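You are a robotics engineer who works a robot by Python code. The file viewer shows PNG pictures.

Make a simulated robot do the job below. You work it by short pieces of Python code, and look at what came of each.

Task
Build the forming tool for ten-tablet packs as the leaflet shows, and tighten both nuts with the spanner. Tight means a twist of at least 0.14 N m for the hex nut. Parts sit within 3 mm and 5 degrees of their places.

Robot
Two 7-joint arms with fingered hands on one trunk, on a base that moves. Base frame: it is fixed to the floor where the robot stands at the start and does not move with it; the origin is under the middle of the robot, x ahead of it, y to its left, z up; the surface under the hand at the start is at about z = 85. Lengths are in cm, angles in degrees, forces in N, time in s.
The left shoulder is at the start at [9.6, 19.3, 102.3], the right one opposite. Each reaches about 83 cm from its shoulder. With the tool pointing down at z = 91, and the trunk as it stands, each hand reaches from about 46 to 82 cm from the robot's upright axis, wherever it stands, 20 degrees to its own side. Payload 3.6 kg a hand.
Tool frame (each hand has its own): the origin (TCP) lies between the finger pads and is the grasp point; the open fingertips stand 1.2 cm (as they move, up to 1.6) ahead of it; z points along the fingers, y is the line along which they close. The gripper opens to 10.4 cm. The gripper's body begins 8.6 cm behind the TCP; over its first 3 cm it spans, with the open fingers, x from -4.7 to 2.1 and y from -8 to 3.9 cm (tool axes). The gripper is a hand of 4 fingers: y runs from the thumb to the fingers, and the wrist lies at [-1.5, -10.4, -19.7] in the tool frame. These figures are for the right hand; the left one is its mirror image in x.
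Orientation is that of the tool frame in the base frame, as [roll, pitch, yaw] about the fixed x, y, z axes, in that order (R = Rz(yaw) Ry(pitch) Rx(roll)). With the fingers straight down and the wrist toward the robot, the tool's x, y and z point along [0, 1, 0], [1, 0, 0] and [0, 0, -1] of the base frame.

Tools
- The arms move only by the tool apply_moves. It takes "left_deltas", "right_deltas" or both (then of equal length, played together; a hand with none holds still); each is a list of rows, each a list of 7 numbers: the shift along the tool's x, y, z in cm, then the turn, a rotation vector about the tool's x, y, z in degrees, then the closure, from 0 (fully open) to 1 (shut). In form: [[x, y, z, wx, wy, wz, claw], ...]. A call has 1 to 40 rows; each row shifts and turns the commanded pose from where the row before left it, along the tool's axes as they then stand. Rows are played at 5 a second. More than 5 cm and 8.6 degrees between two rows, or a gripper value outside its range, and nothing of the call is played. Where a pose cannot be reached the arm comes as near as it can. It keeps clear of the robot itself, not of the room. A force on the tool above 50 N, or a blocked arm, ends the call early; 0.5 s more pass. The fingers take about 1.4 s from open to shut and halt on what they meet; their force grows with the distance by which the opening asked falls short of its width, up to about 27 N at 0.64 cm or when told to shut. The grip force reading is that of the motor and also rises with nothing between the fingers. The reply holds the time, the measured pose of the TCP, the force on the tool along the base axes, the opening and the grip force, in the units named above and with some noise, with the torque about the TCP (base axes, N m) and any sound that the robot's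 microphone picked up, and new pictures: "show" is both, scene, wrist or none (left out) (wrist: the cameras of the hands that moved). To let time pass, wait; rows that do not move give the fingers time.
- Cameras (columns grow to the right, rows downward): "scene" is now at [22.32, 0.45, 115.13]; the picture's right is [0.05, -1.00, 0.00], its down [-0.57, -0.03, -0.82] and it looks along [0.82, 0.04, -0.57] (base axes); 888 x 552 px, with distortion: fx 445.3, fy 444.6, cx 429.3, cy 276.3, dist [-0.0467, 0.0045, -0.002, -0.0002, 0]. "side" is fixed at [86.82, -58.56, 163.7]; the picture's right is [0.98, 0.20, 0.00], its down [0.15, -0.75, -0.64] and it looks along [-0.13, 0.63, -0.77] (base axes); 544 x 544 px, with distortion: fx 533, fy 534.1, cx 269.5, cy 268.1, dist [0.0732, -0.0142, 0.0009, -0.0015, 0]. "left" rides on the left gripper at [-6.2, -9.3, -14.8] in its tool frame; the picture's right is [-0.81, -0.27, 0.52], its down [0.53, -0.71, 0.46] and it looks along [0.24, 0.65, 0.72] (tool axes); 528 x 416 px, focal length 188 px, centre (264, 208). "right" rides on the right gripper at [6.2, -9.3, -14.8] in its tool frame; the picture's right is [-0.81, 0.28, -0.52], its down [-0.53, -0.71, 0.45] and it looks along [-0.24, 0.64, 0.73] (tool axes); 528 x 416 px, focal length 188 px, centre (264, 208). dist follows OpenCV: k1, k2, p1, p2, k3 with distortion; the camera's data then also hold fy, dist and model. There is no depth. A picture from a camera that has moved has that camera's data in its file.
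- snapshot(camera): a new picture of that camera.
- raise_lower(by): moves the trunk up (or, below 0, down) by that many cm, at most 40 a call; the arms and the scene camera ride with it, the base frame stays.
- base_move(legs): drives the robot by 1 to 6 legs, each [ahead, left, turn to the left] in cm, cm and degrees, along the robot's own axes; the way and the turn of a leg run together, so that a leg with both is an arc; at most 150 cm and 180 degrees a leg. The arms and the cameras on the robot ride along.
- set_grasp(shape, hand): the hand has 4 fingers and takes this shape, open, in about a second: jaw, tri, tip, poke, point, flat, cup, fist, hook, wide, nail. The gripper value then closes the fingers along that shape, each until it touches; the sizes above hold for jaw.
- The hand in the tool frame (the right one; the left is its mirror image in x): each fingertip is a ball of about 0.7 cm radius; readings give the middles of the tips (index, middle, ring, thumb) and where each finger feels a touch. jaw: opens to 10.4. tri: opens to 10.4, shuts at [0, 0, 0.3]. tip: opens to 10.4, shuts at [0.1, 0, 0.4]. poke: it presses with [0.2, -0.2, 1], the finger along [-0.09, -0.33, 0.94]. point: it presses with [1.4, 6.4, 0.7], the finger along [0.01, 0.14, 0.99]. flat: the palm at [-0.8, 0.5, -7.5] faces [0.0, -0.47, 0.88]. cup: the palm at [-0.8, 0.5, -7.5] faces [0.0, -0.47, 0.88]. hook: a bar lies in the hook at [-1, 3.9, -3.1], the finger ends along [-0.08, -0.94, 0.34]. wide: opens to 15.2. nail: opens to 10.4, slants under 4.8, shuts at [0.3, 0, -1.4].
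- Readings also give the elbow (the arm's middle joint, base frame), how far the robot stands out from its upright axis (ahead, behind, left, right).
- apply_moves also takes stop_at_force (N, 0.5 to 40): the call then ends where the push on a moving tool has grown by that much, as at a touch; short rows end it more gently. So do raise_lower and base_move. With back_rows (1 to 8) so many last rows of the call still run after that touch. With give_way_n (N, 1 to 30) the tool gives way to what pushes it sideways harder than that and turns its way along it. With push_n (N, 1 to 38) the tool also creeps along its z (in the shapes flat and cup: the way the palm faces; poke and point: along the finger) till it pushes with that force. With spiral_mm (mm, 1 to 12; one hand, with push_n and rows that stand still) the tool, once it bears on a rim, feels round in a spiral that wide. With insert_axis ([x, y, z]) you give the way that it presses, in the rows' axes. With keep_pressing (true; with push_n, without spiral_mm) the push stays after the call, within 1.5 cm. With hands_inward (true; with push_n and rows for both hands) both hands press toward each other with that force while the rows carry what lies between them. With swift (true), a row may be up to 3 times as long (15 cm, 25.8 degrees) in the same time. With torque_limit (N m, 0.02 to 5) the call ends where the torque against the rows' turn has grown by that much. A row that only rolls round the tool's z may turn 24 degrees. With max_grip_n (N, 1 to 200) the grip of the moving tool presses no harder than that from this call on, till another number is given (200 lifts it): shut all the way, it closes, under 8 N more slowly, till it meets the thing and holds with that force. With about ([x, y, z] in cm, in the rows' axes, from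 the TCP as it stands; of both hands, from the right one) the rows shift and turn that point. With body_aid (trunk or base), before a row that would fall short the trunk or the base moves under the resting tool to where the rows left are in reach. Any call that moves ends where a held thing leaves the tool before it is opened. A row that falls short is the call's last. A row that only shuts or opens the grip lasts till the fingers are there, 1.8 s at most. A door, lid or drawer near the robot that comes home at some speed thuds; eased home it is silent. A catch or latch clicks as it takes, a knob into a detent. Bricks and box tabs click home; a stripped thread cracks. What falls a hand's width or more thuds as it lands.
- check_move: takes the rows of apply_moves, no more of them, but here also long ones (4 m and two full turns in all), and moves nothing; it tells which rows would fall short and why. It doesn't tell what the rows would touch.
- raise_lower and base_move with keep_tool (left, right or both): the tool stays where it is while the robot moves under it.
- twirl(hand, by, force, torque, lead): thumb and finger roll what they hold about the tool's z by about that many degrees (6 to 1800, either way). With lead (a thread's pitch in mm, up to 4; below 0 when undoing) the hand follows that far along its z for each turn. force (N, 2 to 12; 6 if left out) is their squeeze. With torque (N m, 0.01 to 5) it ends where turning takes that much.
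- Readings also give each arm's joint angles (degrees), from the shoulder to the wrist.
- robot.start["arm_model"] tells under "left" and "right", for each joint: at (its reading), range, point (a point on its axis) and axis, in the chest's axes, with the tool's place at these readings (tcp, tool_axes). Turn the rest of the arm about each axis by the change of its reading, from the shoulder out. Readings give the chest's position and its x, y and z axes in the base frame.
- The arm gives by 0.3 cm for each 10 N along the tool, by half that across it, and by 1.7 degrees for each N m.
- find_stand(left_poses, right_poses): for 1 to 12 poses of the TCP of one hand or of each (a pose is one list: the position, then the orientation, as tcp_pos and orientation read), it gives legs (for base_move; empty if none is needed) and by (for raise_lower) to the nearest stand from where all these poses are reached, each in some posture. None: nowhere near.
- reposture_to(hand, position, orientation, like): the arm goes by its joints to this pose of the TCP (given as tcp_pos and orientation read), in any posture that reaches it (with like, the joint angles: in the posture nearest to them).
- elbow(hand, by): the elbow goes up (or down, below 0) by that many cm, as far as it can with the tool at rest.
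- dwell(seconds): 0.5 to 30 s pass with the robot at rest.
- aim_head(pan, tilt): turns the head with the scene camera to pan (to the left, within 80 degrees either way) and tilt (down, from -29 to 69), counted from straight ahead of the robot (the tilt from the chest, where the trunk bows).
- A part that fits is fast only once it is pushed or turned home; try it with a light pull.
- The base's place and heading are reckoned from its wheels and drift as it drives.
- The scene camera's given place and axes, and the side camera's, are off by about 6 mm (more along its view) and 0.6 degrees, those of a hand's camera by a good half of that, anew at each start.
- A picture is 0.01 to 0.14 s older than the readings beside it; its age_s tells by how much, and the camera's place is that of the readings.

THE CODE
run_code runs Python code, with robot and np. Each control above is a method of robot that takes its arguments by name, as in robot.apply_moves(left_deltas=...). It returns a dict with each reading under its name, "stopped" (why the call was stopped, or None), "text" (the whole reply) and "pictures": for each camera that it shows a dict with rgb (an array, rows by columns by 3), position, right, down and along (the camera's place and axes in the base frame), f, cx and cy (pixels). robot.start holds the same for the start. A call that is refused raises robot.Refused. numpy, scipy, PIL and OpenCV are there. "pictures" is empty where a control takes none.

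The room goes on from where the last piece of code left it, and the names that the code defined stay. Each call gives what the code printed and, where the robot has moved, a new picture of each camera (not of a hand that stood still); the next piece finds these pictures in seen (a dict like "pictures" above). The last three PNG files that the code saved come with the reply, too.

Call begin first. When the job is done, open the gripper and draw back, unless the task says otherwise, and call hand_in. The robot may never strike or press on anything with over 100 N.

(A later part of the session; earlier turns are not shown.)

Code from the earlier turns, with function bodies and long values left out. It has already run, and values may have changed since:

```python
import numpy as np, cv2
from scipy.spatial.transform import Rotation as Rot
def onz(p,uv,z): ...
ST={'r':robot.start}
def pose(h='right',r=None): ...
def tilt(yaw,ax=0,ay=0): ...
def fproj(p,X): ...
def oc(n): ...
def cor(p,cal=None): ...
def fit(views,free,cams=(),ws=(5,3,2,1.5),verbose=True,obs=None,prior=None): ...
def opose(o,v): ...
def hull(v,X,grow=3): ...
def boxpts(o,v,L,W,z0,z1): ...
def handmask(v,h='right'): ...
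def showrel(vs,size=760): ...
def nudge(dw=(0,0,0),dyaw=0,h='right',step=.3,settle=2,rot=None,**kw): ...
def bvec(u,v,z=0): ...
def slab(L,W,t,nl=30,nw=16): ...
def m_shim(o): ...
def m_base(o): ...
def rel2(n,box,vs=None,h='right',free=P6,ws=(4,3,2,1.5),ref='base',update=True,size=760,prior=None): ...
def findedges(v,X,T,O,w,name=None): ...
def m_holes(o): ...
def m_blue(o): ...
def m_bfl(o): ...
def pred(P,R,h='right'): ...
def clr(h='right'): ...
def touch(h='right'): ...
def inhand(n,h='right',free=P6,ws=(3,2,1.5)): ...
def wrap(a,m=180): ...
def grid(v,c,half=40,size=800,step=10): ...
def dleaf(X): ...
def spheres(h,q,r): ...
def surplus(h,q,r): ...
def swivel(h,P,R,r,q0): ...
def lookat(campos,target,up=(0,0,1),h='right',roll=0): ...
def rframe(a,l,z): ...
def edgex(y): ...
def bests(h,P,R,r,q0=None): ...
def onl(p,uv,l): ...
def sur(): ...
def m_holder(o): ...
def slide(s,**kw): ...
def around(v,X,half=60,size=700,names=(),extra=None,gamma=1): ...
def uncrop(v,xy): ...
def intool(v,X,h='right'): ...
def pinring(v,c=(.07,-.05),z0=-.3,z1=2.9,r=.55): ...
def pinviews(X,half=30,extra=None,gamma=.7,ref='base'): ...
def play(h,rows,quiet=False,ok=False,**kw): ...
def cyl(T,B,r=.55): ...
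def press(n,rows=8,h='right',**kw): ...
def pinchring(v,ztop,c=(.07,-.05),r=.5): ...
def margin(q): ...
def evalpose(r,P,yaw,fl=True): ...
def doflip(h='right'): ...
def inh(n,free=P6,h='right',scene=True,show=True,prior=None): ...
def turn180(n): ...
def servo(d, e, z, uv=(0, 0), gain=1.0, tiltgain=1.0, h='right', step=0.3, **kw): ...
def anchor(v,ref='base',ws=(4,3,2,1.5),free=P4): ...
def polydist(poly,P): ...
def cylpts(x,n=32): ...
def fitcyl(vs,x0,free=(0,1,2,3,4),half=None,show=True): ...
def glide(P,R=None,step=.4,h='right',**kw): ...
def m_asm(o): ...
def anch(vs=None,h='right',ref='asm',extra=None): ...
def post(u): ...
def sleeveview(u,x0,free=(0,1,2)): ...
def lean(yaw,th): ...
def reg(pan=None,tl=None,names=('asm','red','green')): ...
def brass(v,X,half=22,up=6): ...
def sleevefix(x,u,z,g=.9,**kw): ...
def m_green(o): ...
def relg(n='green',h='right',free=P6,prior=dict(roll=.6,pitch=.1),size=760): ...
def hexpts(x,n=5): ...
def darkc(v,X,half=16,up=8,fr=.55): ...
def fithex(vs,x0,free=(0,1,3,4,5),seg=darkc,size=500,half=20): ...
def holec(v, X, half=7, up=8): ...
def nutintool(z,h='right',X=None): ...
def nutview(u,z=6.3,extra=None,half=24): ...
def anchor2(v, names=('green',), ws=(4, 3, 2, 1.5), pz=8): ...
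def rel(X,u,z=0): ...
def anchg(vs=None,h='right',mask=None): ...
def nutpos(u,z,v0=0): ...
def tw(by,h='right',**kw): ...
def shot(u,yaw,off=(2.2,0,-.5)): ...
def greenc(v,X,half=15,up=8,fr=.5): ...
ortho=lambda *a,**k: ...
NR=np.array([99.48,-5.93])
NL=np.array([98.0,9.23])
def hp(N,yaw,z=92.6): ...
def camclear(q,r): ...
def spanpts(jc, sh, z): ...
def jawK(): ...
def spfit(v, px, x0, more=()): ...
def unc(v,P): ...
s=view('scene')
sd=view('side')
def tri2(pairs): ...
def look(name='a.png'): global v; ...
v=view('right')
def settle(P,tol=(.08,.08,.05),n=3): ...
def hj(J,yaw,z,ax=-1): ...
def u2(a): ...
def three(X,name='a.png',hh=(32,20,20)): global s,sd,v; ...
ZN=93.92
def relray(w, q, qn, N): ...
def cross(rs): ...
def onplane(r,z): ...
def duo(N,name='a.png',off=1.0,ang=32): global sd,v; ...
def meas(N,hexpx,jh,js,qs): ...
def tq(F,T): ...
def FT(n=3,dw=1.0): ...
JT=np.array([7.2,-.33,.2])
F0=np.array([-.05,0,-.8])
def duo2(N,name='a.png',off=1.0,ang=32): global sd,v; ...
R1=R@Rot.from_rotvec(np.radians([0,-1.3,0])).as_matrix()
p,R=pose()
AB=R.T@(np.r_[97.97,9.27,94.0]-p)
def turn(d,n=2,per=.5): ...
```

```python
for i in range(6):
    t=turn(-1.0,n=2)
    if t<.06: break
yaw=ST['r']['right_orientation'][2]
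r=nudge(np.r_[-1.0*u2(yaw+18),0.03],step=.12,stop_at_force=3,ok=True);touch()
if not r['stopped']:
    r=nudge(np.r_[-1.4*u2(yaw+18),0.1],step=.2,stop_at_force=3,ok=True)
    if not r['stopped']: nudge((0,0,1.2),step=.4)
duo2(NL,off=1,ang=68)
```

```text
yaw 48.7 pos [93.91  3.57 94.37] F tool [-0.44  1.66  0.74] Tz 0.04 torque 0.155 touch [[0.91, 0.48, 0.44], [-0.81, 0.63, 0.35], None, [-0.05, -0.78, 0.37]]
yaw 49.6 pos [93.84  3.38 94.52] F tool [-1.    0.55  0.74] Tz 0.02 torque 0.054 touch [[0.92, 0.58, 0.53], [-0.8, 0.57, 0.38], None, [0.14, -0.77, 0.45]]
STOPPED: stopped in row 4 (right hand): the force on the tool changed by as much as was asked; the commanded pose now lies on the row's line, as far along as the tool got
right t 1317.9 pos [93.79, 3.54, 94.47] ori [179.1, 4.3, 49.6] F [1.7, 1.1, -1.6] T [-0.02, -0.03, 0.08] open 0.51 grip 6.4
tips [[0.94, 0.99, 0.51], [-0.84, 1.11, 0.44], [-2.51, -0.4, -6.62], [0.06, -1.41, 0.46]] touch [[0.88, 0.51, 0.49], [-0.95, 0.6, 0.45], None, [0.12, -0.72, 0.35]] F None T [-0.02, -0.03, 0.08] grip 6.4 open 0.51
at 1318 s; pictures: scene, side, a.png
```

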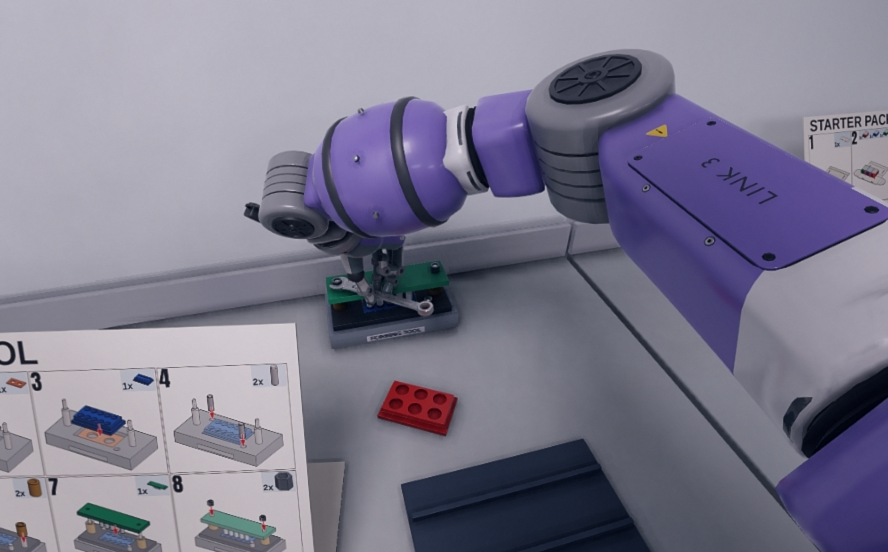

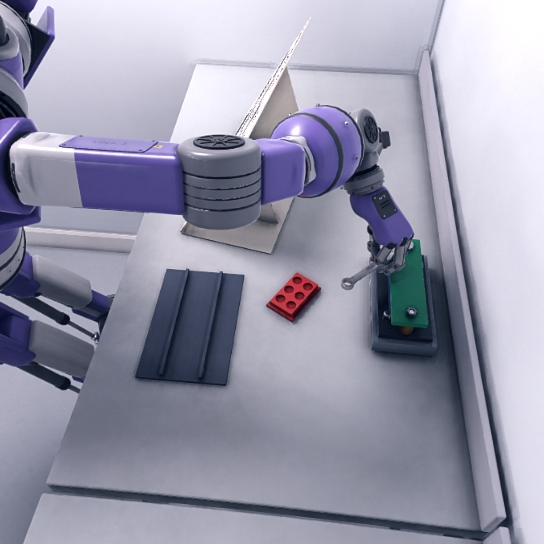

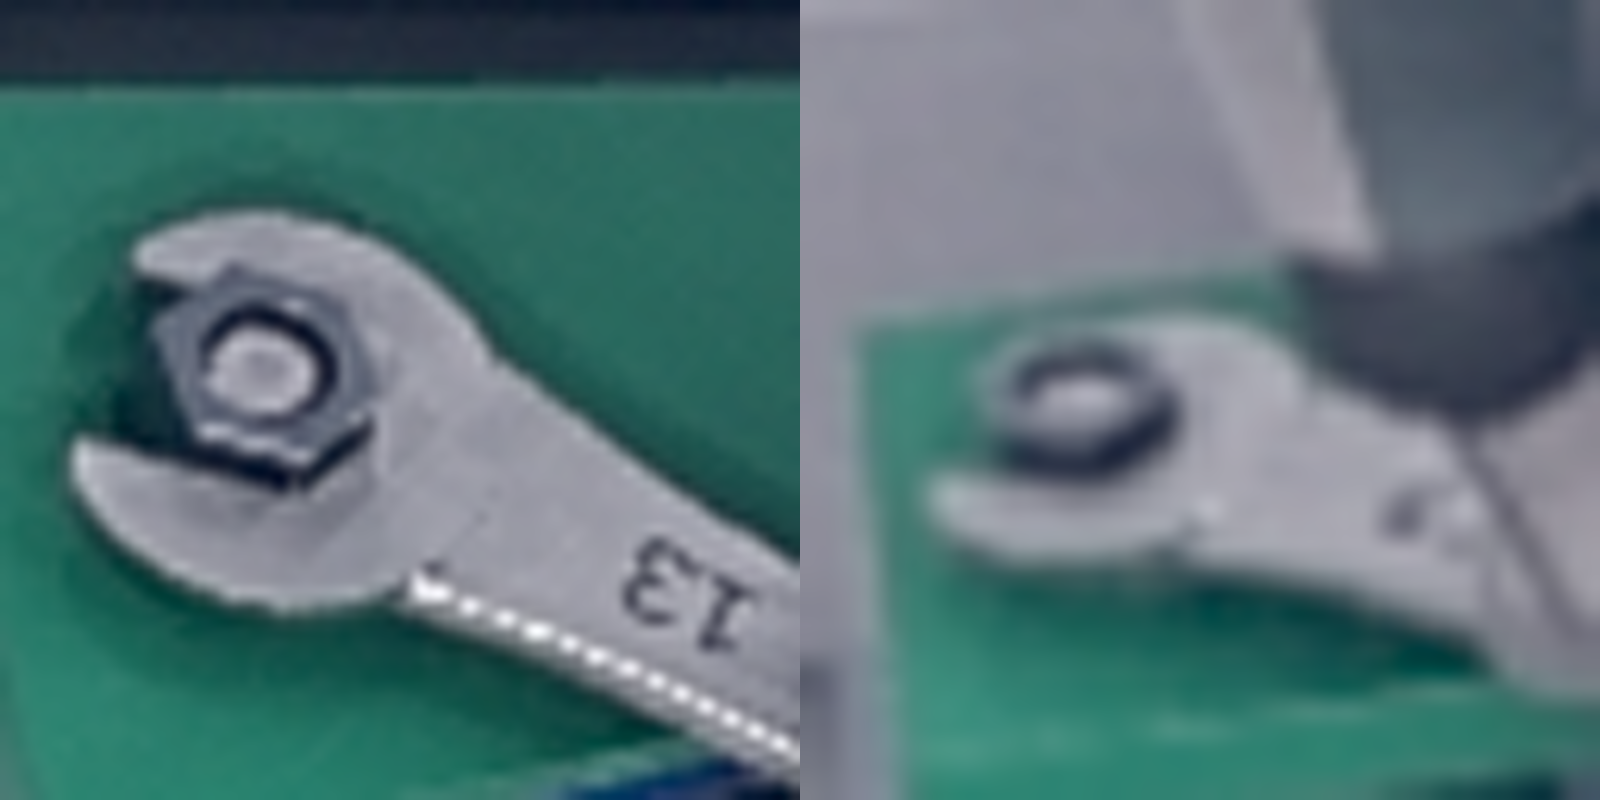

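```python
for i in range(3):
    t=turn(-.8,n=3)
    if t<.025: break
yaw=ST['r']['right_orientation'][2]
r=nudge(np.r_[-1.0*u2(yaw+18),0.03],step=.12,stop_at_force=3,ok=True);touch()
if not r['stopped']:
    r=nudge(np.r_[-1.4*u2(yaw+18),0.1],step=.2,stop_at_force=3,ok=True)
    if not r['stopped']: nudge((0,0,1.2),step=.4)
duo2(NL,off=1,ang=68)
```

```text
yaw 50.3 pos [93.86  3.42 94.49] F tool [ 0.38 -0.19  0.71] Tz 0.037 torque 0.026 touch [[0.89, 0.47, 0.5], [-0.8, 0.57, 0.51], None, [0.07, -0.8, 0.3]]
yaw 51.1 pos [93.98  3.31 94.46] F tool [0.41 0.31 0.61] Tz -0.003 torque 0.021 touch [[0.9, 0.55, 0.51], [-0.78, 0.51, 0.42], None, [0.08, -0.79, 0.35]]
right t 1324.7 pos [93.65, 2.34, 94.43] ori [179.0, 4.4, 51.1] F [0.2, 0.7, 0.0] T [0.0, 0.0, 0.03] open 0.61 grip 6.4
tips [[0.79, 0.94, 0.42], [-0.94, 1.08, 0.36], [-2.51, -0.4, -6.62], [-0.05, -1.43, 0.29]] touch [[0.82, 0.6, 0.36], [-0.91, 0.48, 0.42], None, [-0.07, -0.91, 0.33]] F [-0.16, -0.01, -0.73] T [0.0, 0.0, 0.03] grip 6.4 open 0.61
right t 1326.9 pos [93.09, 1.1, 94.62] ori [179.0, 4.4, 51.1] F [-0.6, -0.1, -0.2] T [0.0, -0.02, 0.02] open 0.62 grip 6.3
right t 1328.2 pos [93.03, 1.02, 95.85] ori [179.0, 4.4, 51.1] F [0.1, -0.4, -0.6] T [0.02, 0.0, 0.03] open 0.62 grip 6.4
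at 1328 s; pictures: scene, right, side, a.png
```

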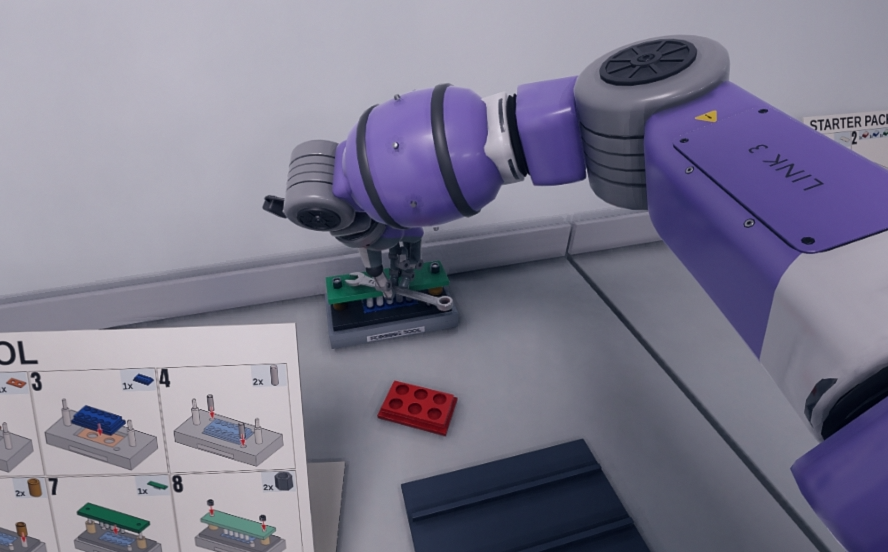

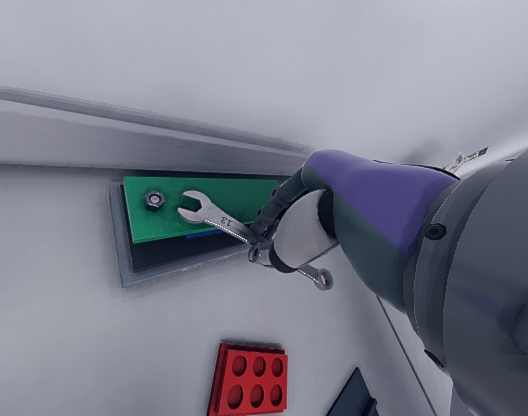

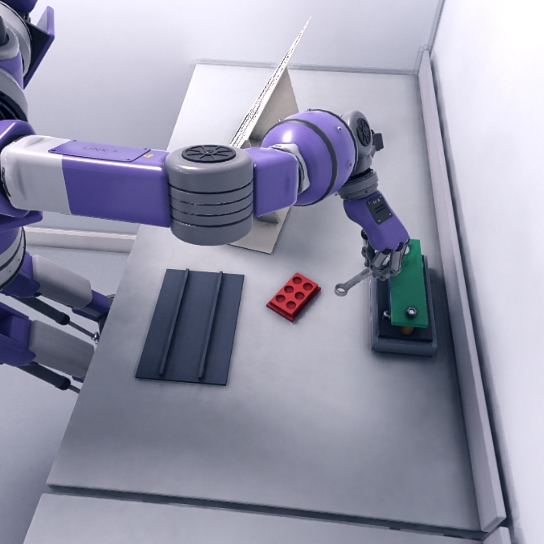

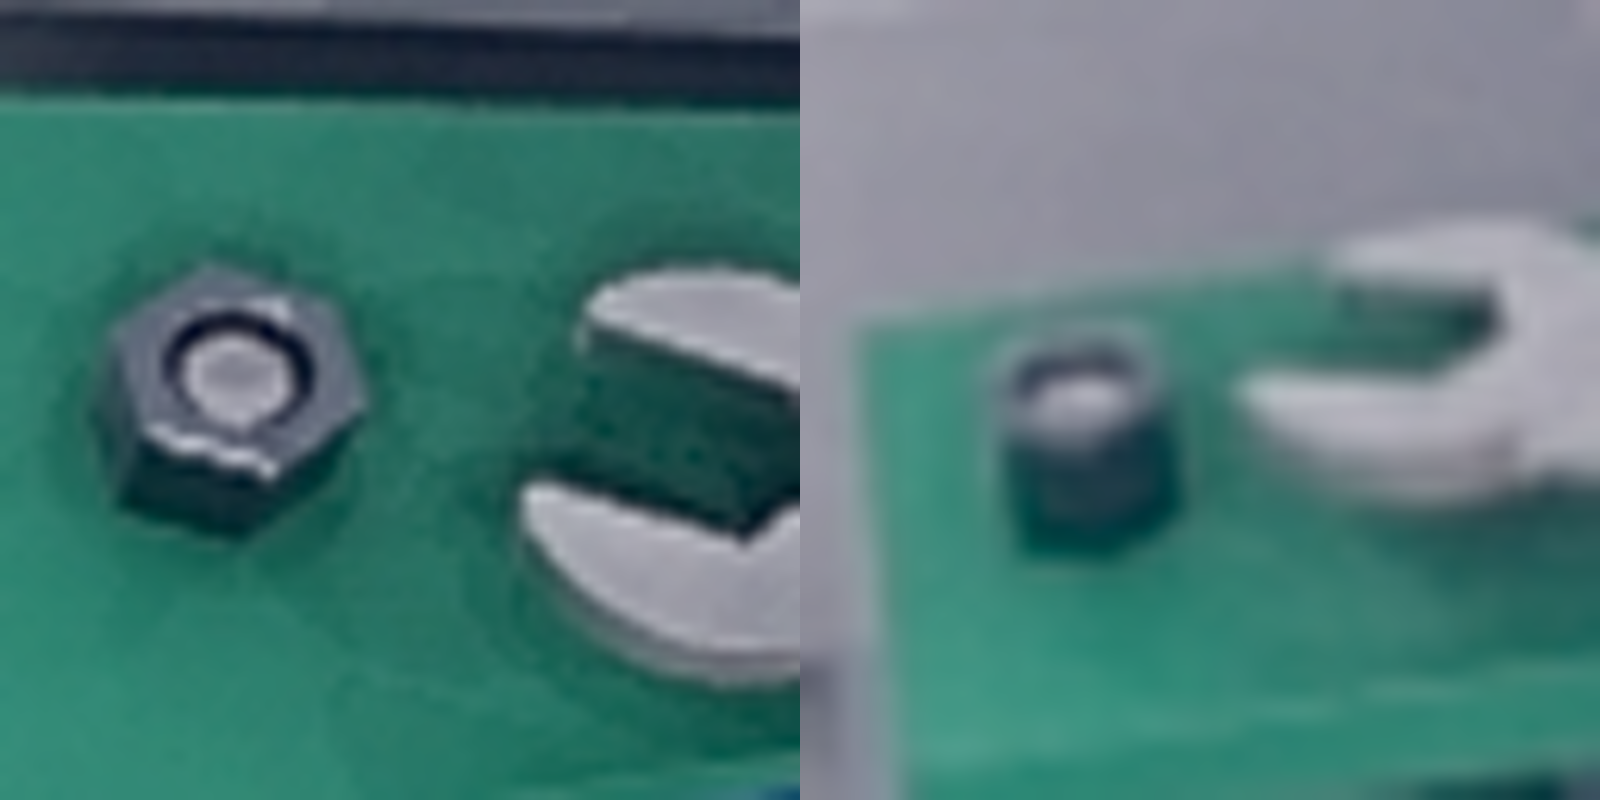

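```python
Hw=np.array([onz(cor(v),q,ZN) for q in unc(v,[(106,338),(215,260),(333,295),(368,405),(272,478),(140,440)])]);c=Hw.mean(0)
a=np.degrees(np.arctan2(*(Hw-c)[:,1::-1].T));print('left nut dir',np.degrees(np.angle(np.exp(6j*np.radians(a)).mean()))/6%60)
Rg=tilt(47,-1,-2)
P=np.r_[np.array(NR)-2.7*u2(64.5),0]-Rg@JT;P[2]=95.6
p,R=pose();Pm=(p+P)/2+[-2,0,.3]
glide(Pm,Rg,step=.8);glide(P,Rg,step=.8);sur()
nudge((0,0,-.9),step=.3,stop_at_force=3,ok=True);touch()
three(np.r_[np.array(NR)-1.2*u2(64.5),94.0])
```

```text
left nut dir 11.27563445257285
right t 1330.7 pos [91.45, -6.36, 95.95] ori [179.2, 2.1, 47.2] F [0.1, -0.3, 0.4] T [-0.04, 0.01, 0.0] open 0.62 grip 6.6
right t 1333.2 pos [93.52, -13.97, 95.4] ori [178.9, 1.8, 47.1] F [-1.2, -0.3, -1.0] T [0.0, -0.01, 0.0] open 0.66 grip 6.6
q [127.5, 58.7, -119.7, 94.2, 58.5, -83.4, 108.9] elbow [68.17, -29.01, 124.12] surplus [17.47 78.46 14.01 14.86] chest [30.89, 2.77, 121.98]
right t 1334.8 pos [93.64, -13.89, 94.65] ori [178.9, 1.8, 47.1] F [0.3, 0.1, -0.5] T [0.01, 0.02, 0.01] open 0.57 grip 6.5
tips [[0.94, 0.96, 0.38], [-0.78, 1.0, 0.33], [-2.51, -0.4, -6.62], [0.16, -1.37, 0.35]] touch [[0.87, 0.45, 0.43], [-0.87, 0.54, 0.44], None, [0.05, -0.76, 0.4]] F [0.28, 0.16, -0.74] T [0.01, 0.02, 0.01] grip 6.5 open 0.57
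at 1335 s; pictures: scene, right, side, a.png
```

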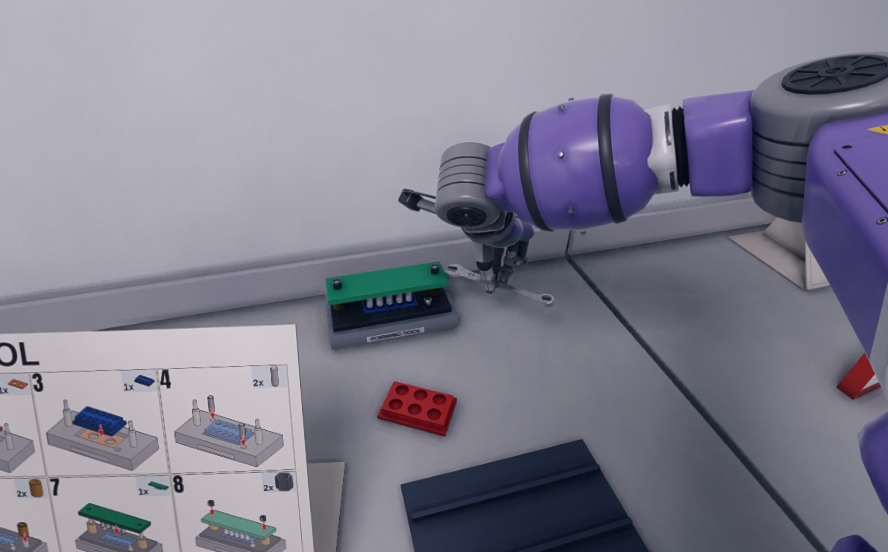

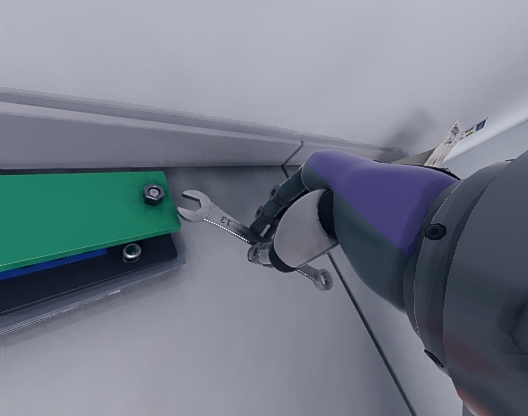

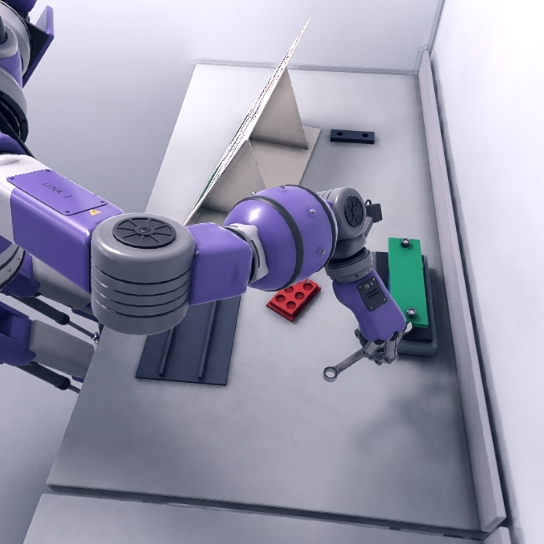

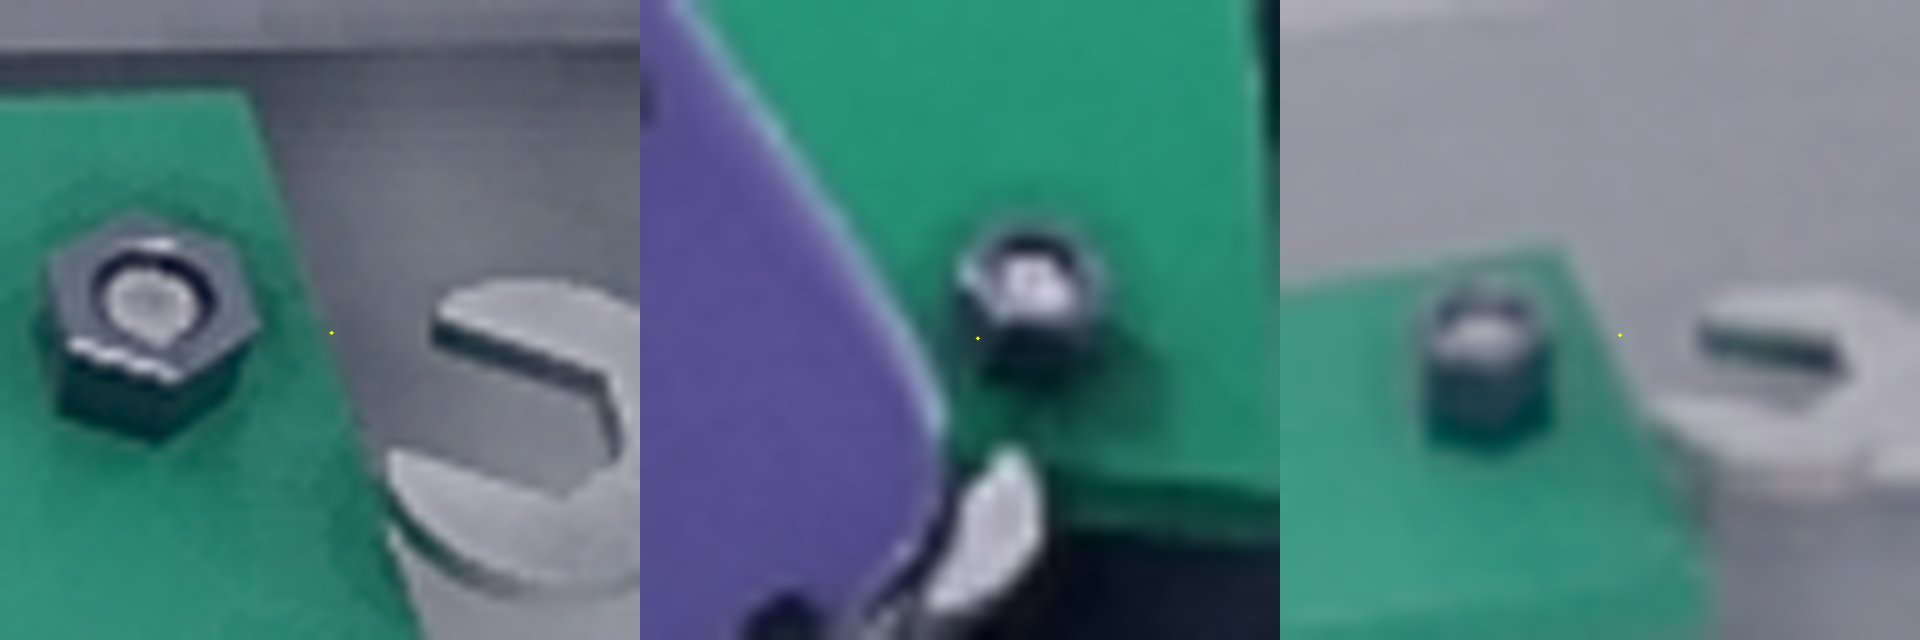

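```python
N3=np.r_[NR,ZN]
Hw=np.array([onz(cor(v),q,ZN) for q in unc(v,[(46,262),(135,207),(230,238),(260,325),(178,383),(73,349)])]);c=Hw.mean(0);qn=fproj(cor(v),c[None])[0]
a=np.degrees(np.arctan2(*(Hw-c)[:,1::-1].T));nd=np.degrees(np.angle(np.exp(6j*np.radians(a)).mean()))/6%60+60;print(c,nd)
Jh=unc(v,[(390,453),(565,495),(622,445),(603,374),(437,314)])
r1=relray(v,Jh[4],qn,N3);r2=relray(sd,unc(sd,[(368,447)])[0],unc(sd,[(393,268)])[0],N3);r3=relray(s,unc(s,[(418,318)])[0],unc(s,[(205,318)])[0],N3)
print(cross([r1,r2])-N3,cross([r1,r3])-N3,cross([r1,r2,r3])-N3)
z=cross([r1,r2,r3])[2];JW=np.array([onplane(relray(v,a,qn,N3),z) for a in Jh])-N3
print((JW[:,:2]@np.array([u2(nd),u2(nd+90)]).T).round(2),np.degrees(np.arctan2(*(JW[0]-JW[1])[1::-1])),np.degrees(np.arctan2(*(JW[4]-JW[3])[1::-1])))
```

```text
[99.4  -5.84 93.92] 65.79043345112368
[-0.15 -2.1  -0.17] [-0.19 -2.08 -0.11] [-0.15 -2.1  -0.15]
[[-1.94  0.71]
 [-3.33  0.64]
 [-3.7   0.01]
 [-3.41 -0.64]
 [-1.98 -0.71]] 68.58783309856672 62.872120298127314
at 1335 s; pictures: none, as the robot has not moved
```

```python
F0,T0=FT(8);print('baseline',F0,T0)
nudge(np.r_[.9*u2(65.8),-.17],step=.15,stop_at_force=2.5,ok=True)
r=nudge(np.r_[1.3*u2(65.8),0],step=.1,stop_at_force=2.5,ok=True);touch()
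duo2(NR,off=.5,ang=66)
```

```text
baseline [-0.04 -0.08 -0.71] [-0.01  0.01 -0.  ]
right t 1340.8 pos [93.96, -13.1, 94.33] ori [178.8, 1.8, 47.1] F [0.6, -0.3, -1.5] T [-0.01, -0.03, -0.01] open 0.64 grip 6.3
right t 1344.1 pos [94.5, -11.99, 94.46] ori [178.8, 1.8, 47.1] F [-0.2, -0.2, -1.3] T [-0.02, -0.01, -0.01] open 0.64 grip 6.4
tips [[0.94, 0.96, 0.38], [-0.9, 1.02, 0.4], [-2.51, -0.4, -6.62], [-0.01, -1.4, 0.32]] touch [[0.83, 0.52, 0.42], [-0.86, 0.5, 0.36], None, [0.05, -0.79, 0.34]] F [0.18, -0.06, -0.89] T [-0.02, -0.01, -0.01] grip 6.4 open 0.64
at 1344 s; pictures: scene, right, side, a.png
```

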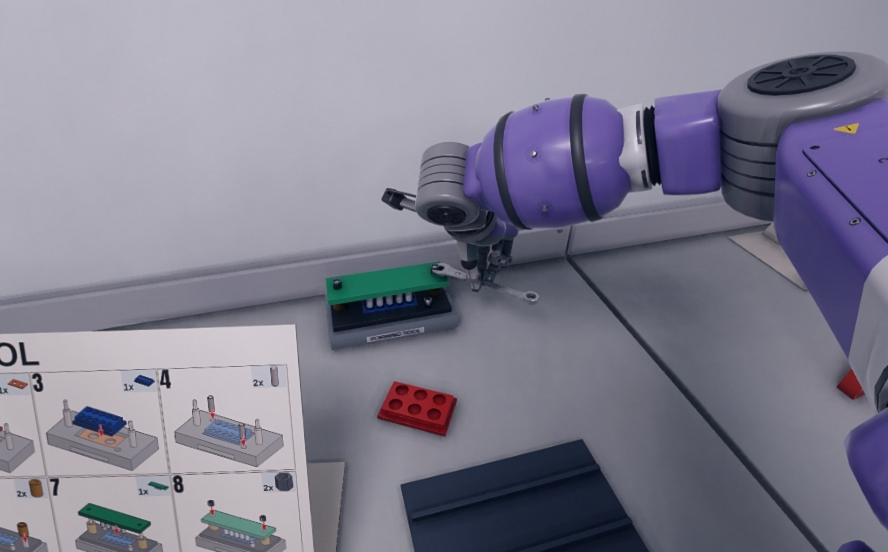

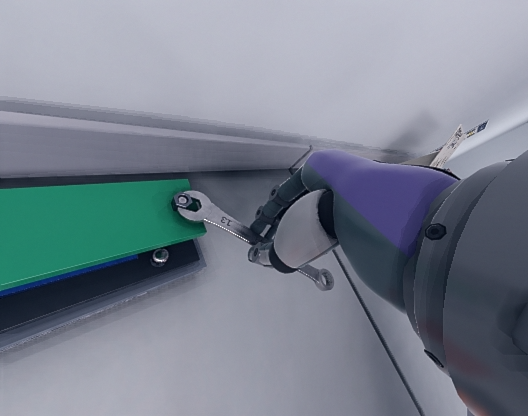

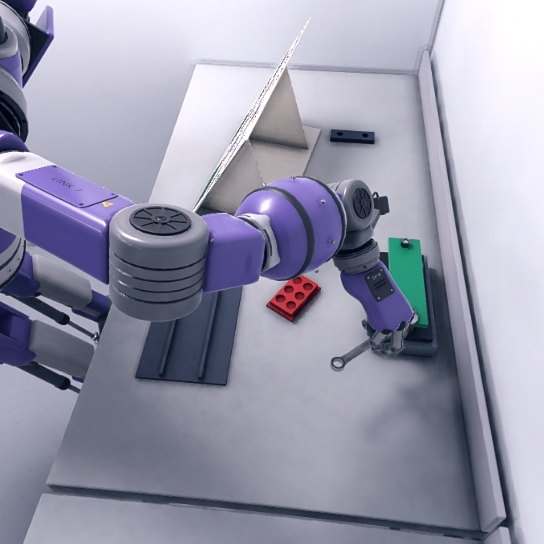

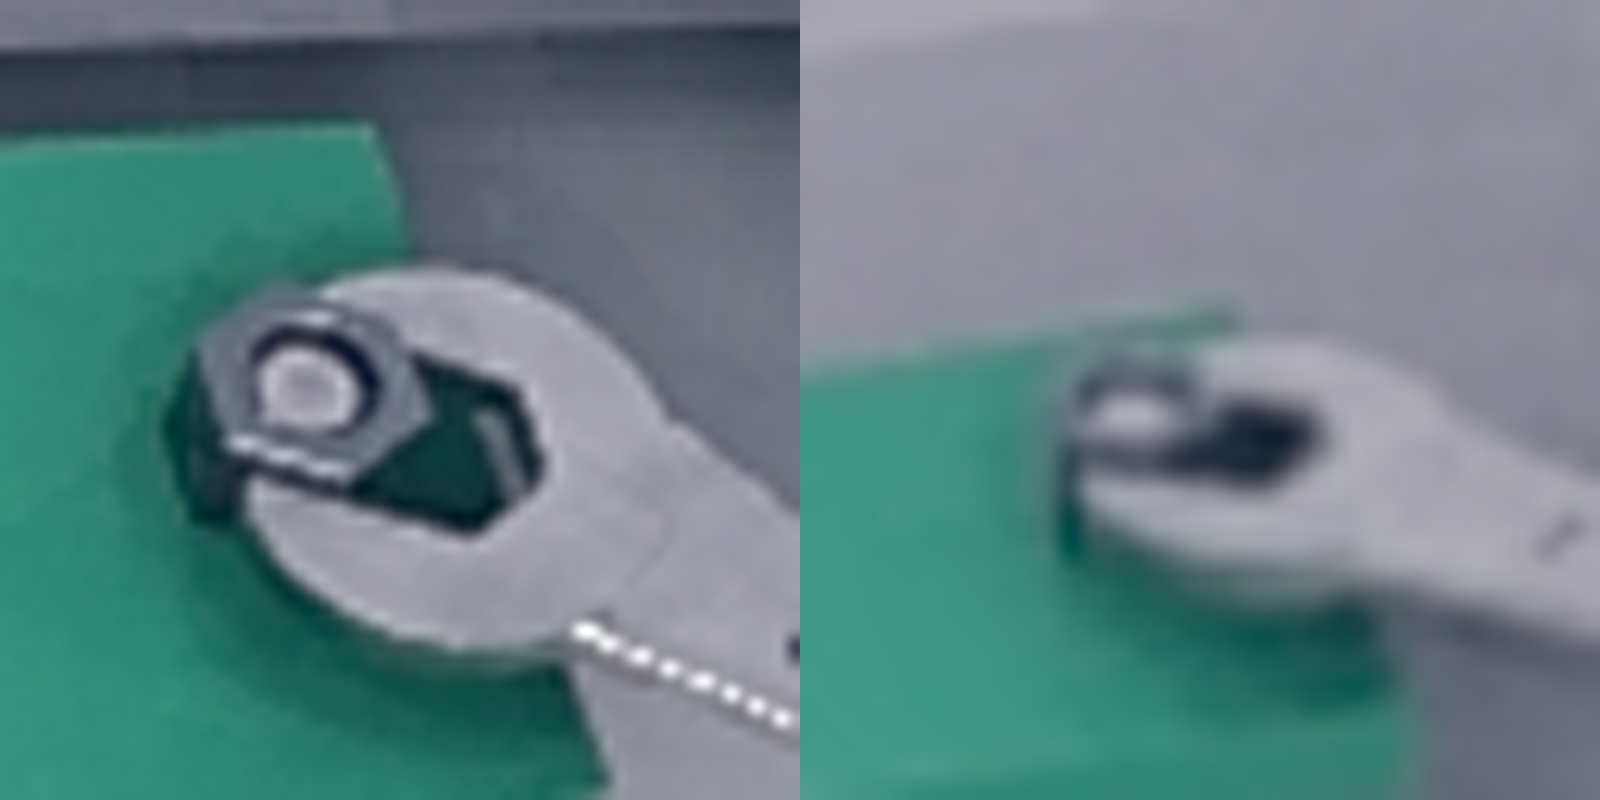

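```python
r=nudge(np.r_[.8*u2(65.8),-.05],step=.08,stop_at_force=2.8,ok=True);touch()
duo2(NR,off=.2,ang=66,name='a.png')
p,R=pose();AB=R.T@(np.r_[99.42,-5.84,94.0]-p);print(AB)
if AB[0]<7.3:
    for d in (1.5,1.5,1,1,1,1,1):
        if turn(d,n=4)>.22: break
duo2(NR,off=.2,ang=66,name='b.png')
```

```text
right t 1346.9 pos [94.95, -11.3, 94.32] ori [178.8, 1.8, 47.1] F [-0.1, -0.8, -1.2] T [-0.02, -0.02, -0.01] open 0.6 grip 6.0
tips [[0.89, 1.13, 0.35], [-0.83, 1.01, 0.4], [-2.51, -0.4, -6.62], [-0.01, -1.4, 0.32]] touch [[0.85, 0.53, 0.37], [-0.78, 0.46, 0.45], None, [0.03, -0.8, 0.35]] F [0.51, -0.78, -0.94] T [-0.02, -0.02, -0.01] grip 6.0 open 0.6
[ 7.05 -0.44  0.09]
yaw 45.4 pos [ 94.72 -11.24  94.33] F tool [-1.98  1.68  0.78] Tz -0.018 torque 0.093 touch [[0.94, 0.61, 0.33], [-0.76, 0.57, 0.38], None, [-0.04, -0.8, 0.37]]
yaw 43.9 pos [ 94.55 -11.08  94.3 ] F tool [-1.82  2.45  0.85] Tz 0.002 torque 0.168 touch [[0.91, 0.64, 0.46], [-0.82, 0.66, 0.41], None, [0.08, -0.64, 0.39]]
yaw 43.2 pos [ 94.45 -10.95  94.28] F tool [-1.41  2.72  0.53] Tz 0.012 torque 0.199 touch [[0.82, 0.52, 0.47], [-0.88, 0.59, 0.41], None, [0.03, -0.68, 0.42]]
yaw 41.9 pos [ 94.35 -10.86  94.41] F tool [-1.38  2.96  0.85] Tz 0.01 torque 0.213 touch [[0.8, 0.63, 0.49], [-0.89, 0.63, 0.49], None, [-0.04, -0.72, 0.44]]
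yaw 41.1 pos [ 94.34 -10.82  94.42] F tool [-1.18  3.04  0.74] Tz -0.005 torque 0.205 touch [[0.77, 0.58, 0.5], [-0.82, 0.59, 0.45], None, [0.0, -0.65, 0.39]]
yaw 39.9 pos [ 94.3  -10.76  94.42] F tool [-1.23  2.59  0.7 ] Tz 0.018 torque 0.195 touch [[0.82, 0.58, 0.54], [-0.92, 0.62, 0.36], None, [-0.03, -0.71, 0.36]]
yaw 39.2 pos [ 94.16 -10.74  94.4 ] F tool [-0.45  2.86  0.92] Tz 0.008 torque 0.208 touch [[0.74, 0.61, 0.53], [-0.95, 0.63, 0.44], None, [-0.01, -0.67, 0.46]]
at 1367 s; pictures: scene, right, side, a.png, b.png
```

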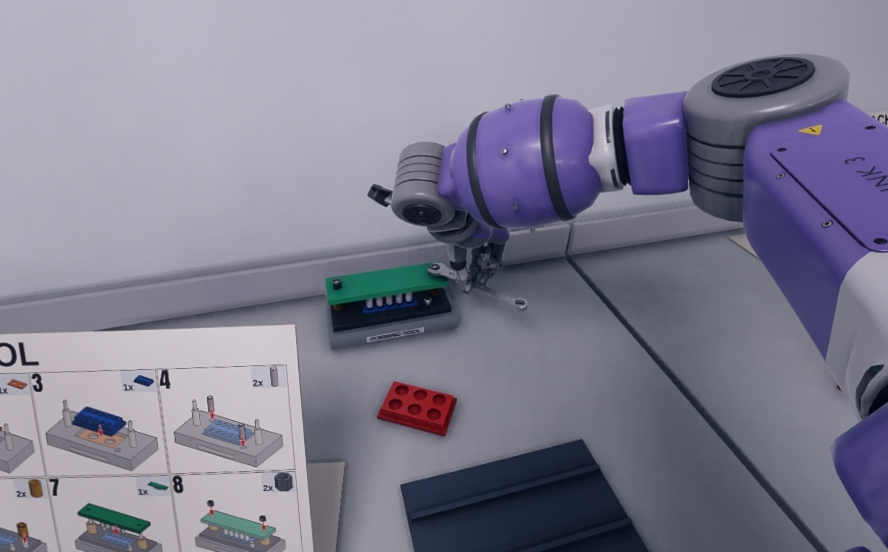

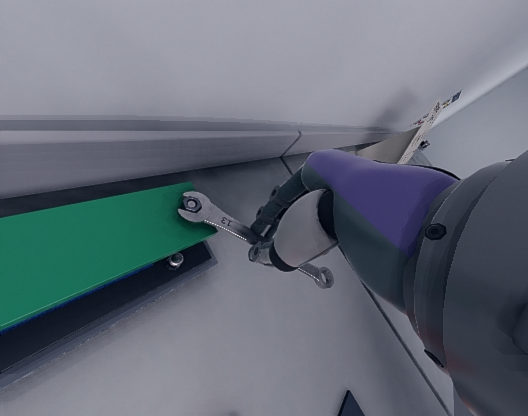

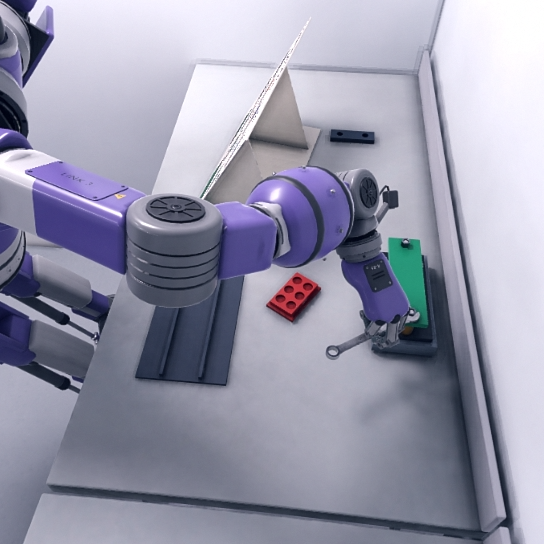

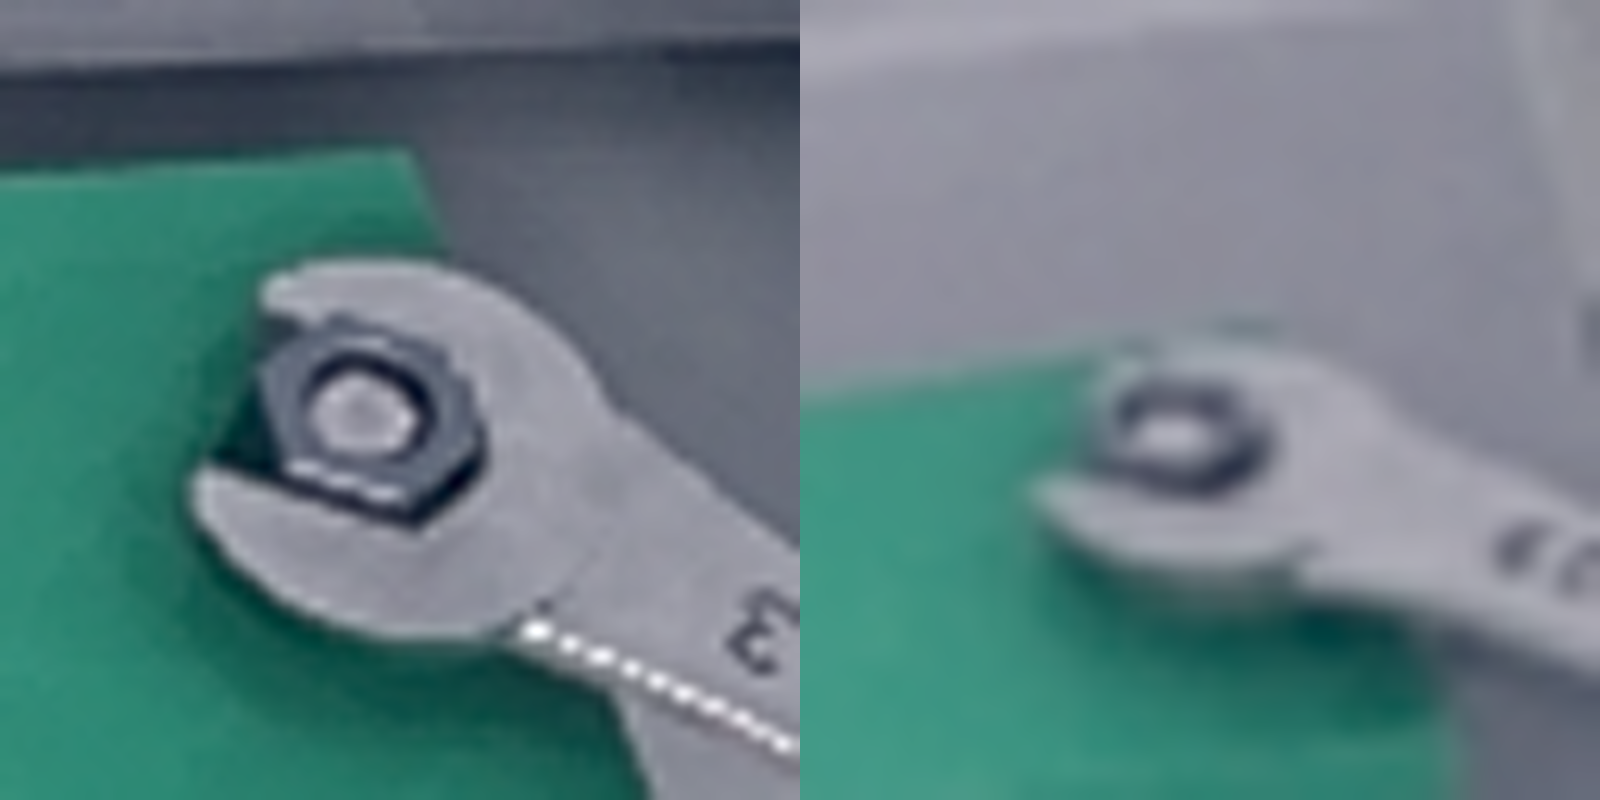

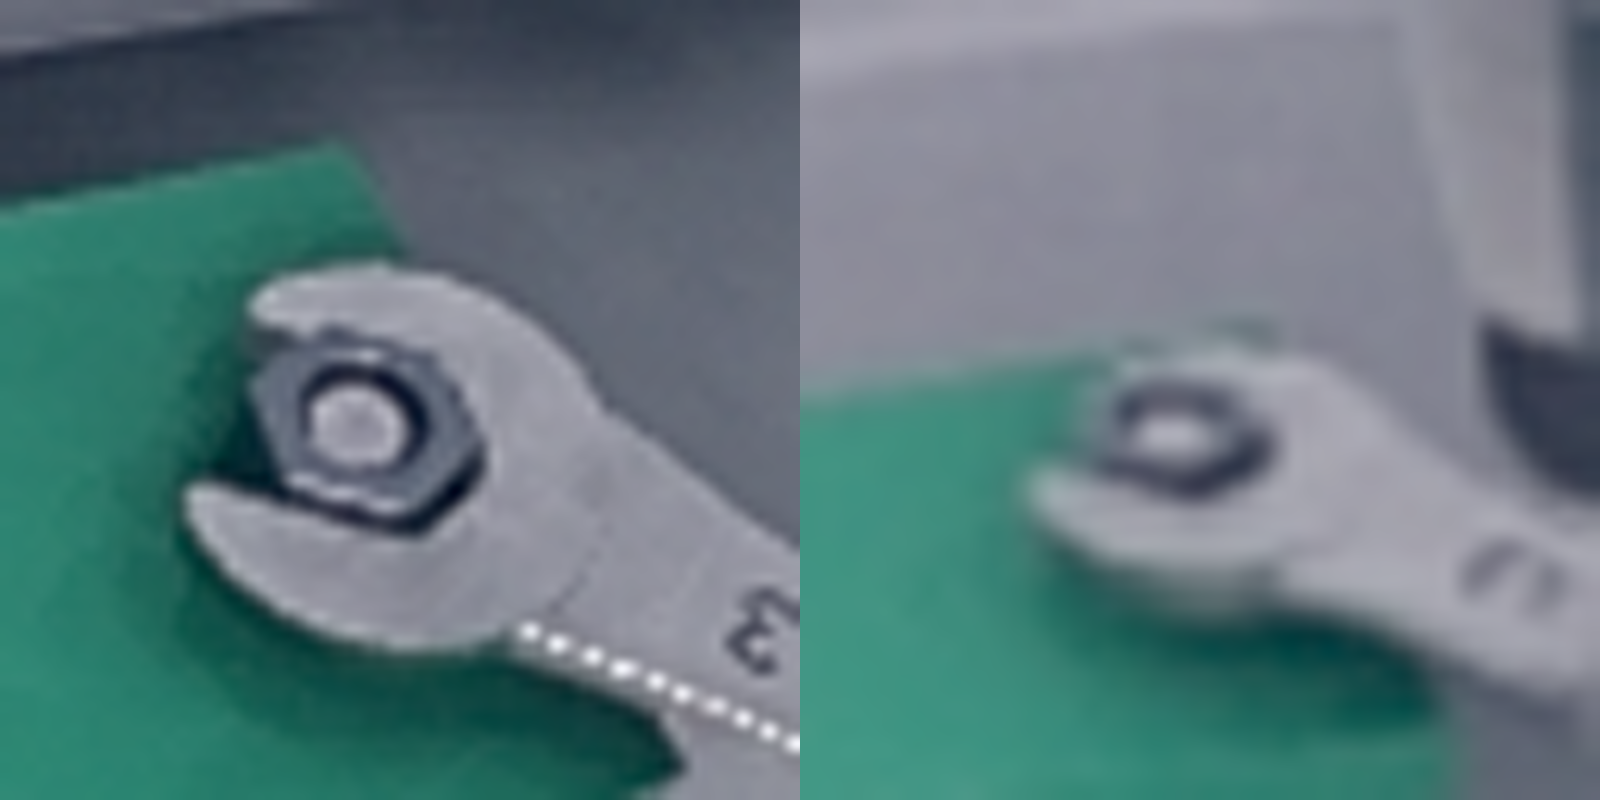

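```python
for i in range(7):
    t=turn(-.9,n=3)
    if t<.03: break
yaw=ST['r']['right_orientation'][2]
r=nudge(np.r_[-1.0*u2(yaw+18),0.0],step=.12,stop_at_force=3,ok=True);touch()
if not r['stopped']:
    r=nudge(np.r_[-2*u2(yaw+18),0.1],step=.25,stop_at_force=3,ok=True)
duo2(NR,off=1,ang=62)
```

```text
yaw 39.7 pos [ 94.17 -10.78  94.36] F tool [-0.47  1.92  0.71] Tz -0.003 torque 0.131 touch [[0.81, 0.56, 0.56], [-0.94, 0.64, 0.35], None, [0.01, -0.76, 0.42]]
yaw 40.4 pos [ 94.23 -10.82  94.44] F tool [-0.26  1.55  0.8 ] Tz -0.003 torque 0.105 touch [[0.83, 0.58, 0.38], [-0.73, 0.5, 0.44], None, [-0.01, -0.73, 0.42]]
yaw 41.5 pos [ 94.35 -10.84  94.48] F tool [-0.83  1.07  0.52] Tz -0.01 torque 0.062 touch [[0.95, 0.5, 0.51], [-0.81, 0.53, 0.4], None, [0.04, -0.76, 0.41]]
yaw 42.4 pos [ 94.35 -10.8   94.41] F tool [-0.51  0.52  0.63] Tz -0.003 torque 0.031 touch [[0.91, 0.5, 0.5], [-0.85, 0.53, 0.4], None, [0.04, -0.87, 0.38]]
yaw 43.3 pos [ 94.52 -10.83  94.45] F tool [-0.97 -0.01  0.32] Tz -0.02 torque -0.024 touch [[0.94, 0.45, 0.55], [-0.95, 0.51, 0.41], None, [0.02, -0.89, 0.43]]
right t 1379.8 pos [94.05, -11.79, 94.46] ori [179.0, 1.9, 43.3] F [-0.4, 0.0, -1.3] T [-0.01, 0.0, -0.01] open 0.45 grip 6.8
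tips [[0.78, 1.05, 0.44], [-0.93, 0.95, 0.37], [-2.51, -0.4, -6.62], [0.05, -1.33, 0.45]] touch [[0.85, 0.46, 0.46], [-0.87, 0.56, 0.42], None, [0.03, -0.78, 0.4]] F [0.11, -0.32, -0.85] T [-0.01, 0.0, -0.01] grip 6.8 open 0.45
right t 1382.2 pos [93.12, -13.74, 94.46] ori [179.0, 1.9, 43.3] F [-0.5, -0.1, -0.6] T [0.02, -0.01, -0.02] open 0.45 grip 6.3
at 1382 s; pictures: scene, right, side, a.png
```

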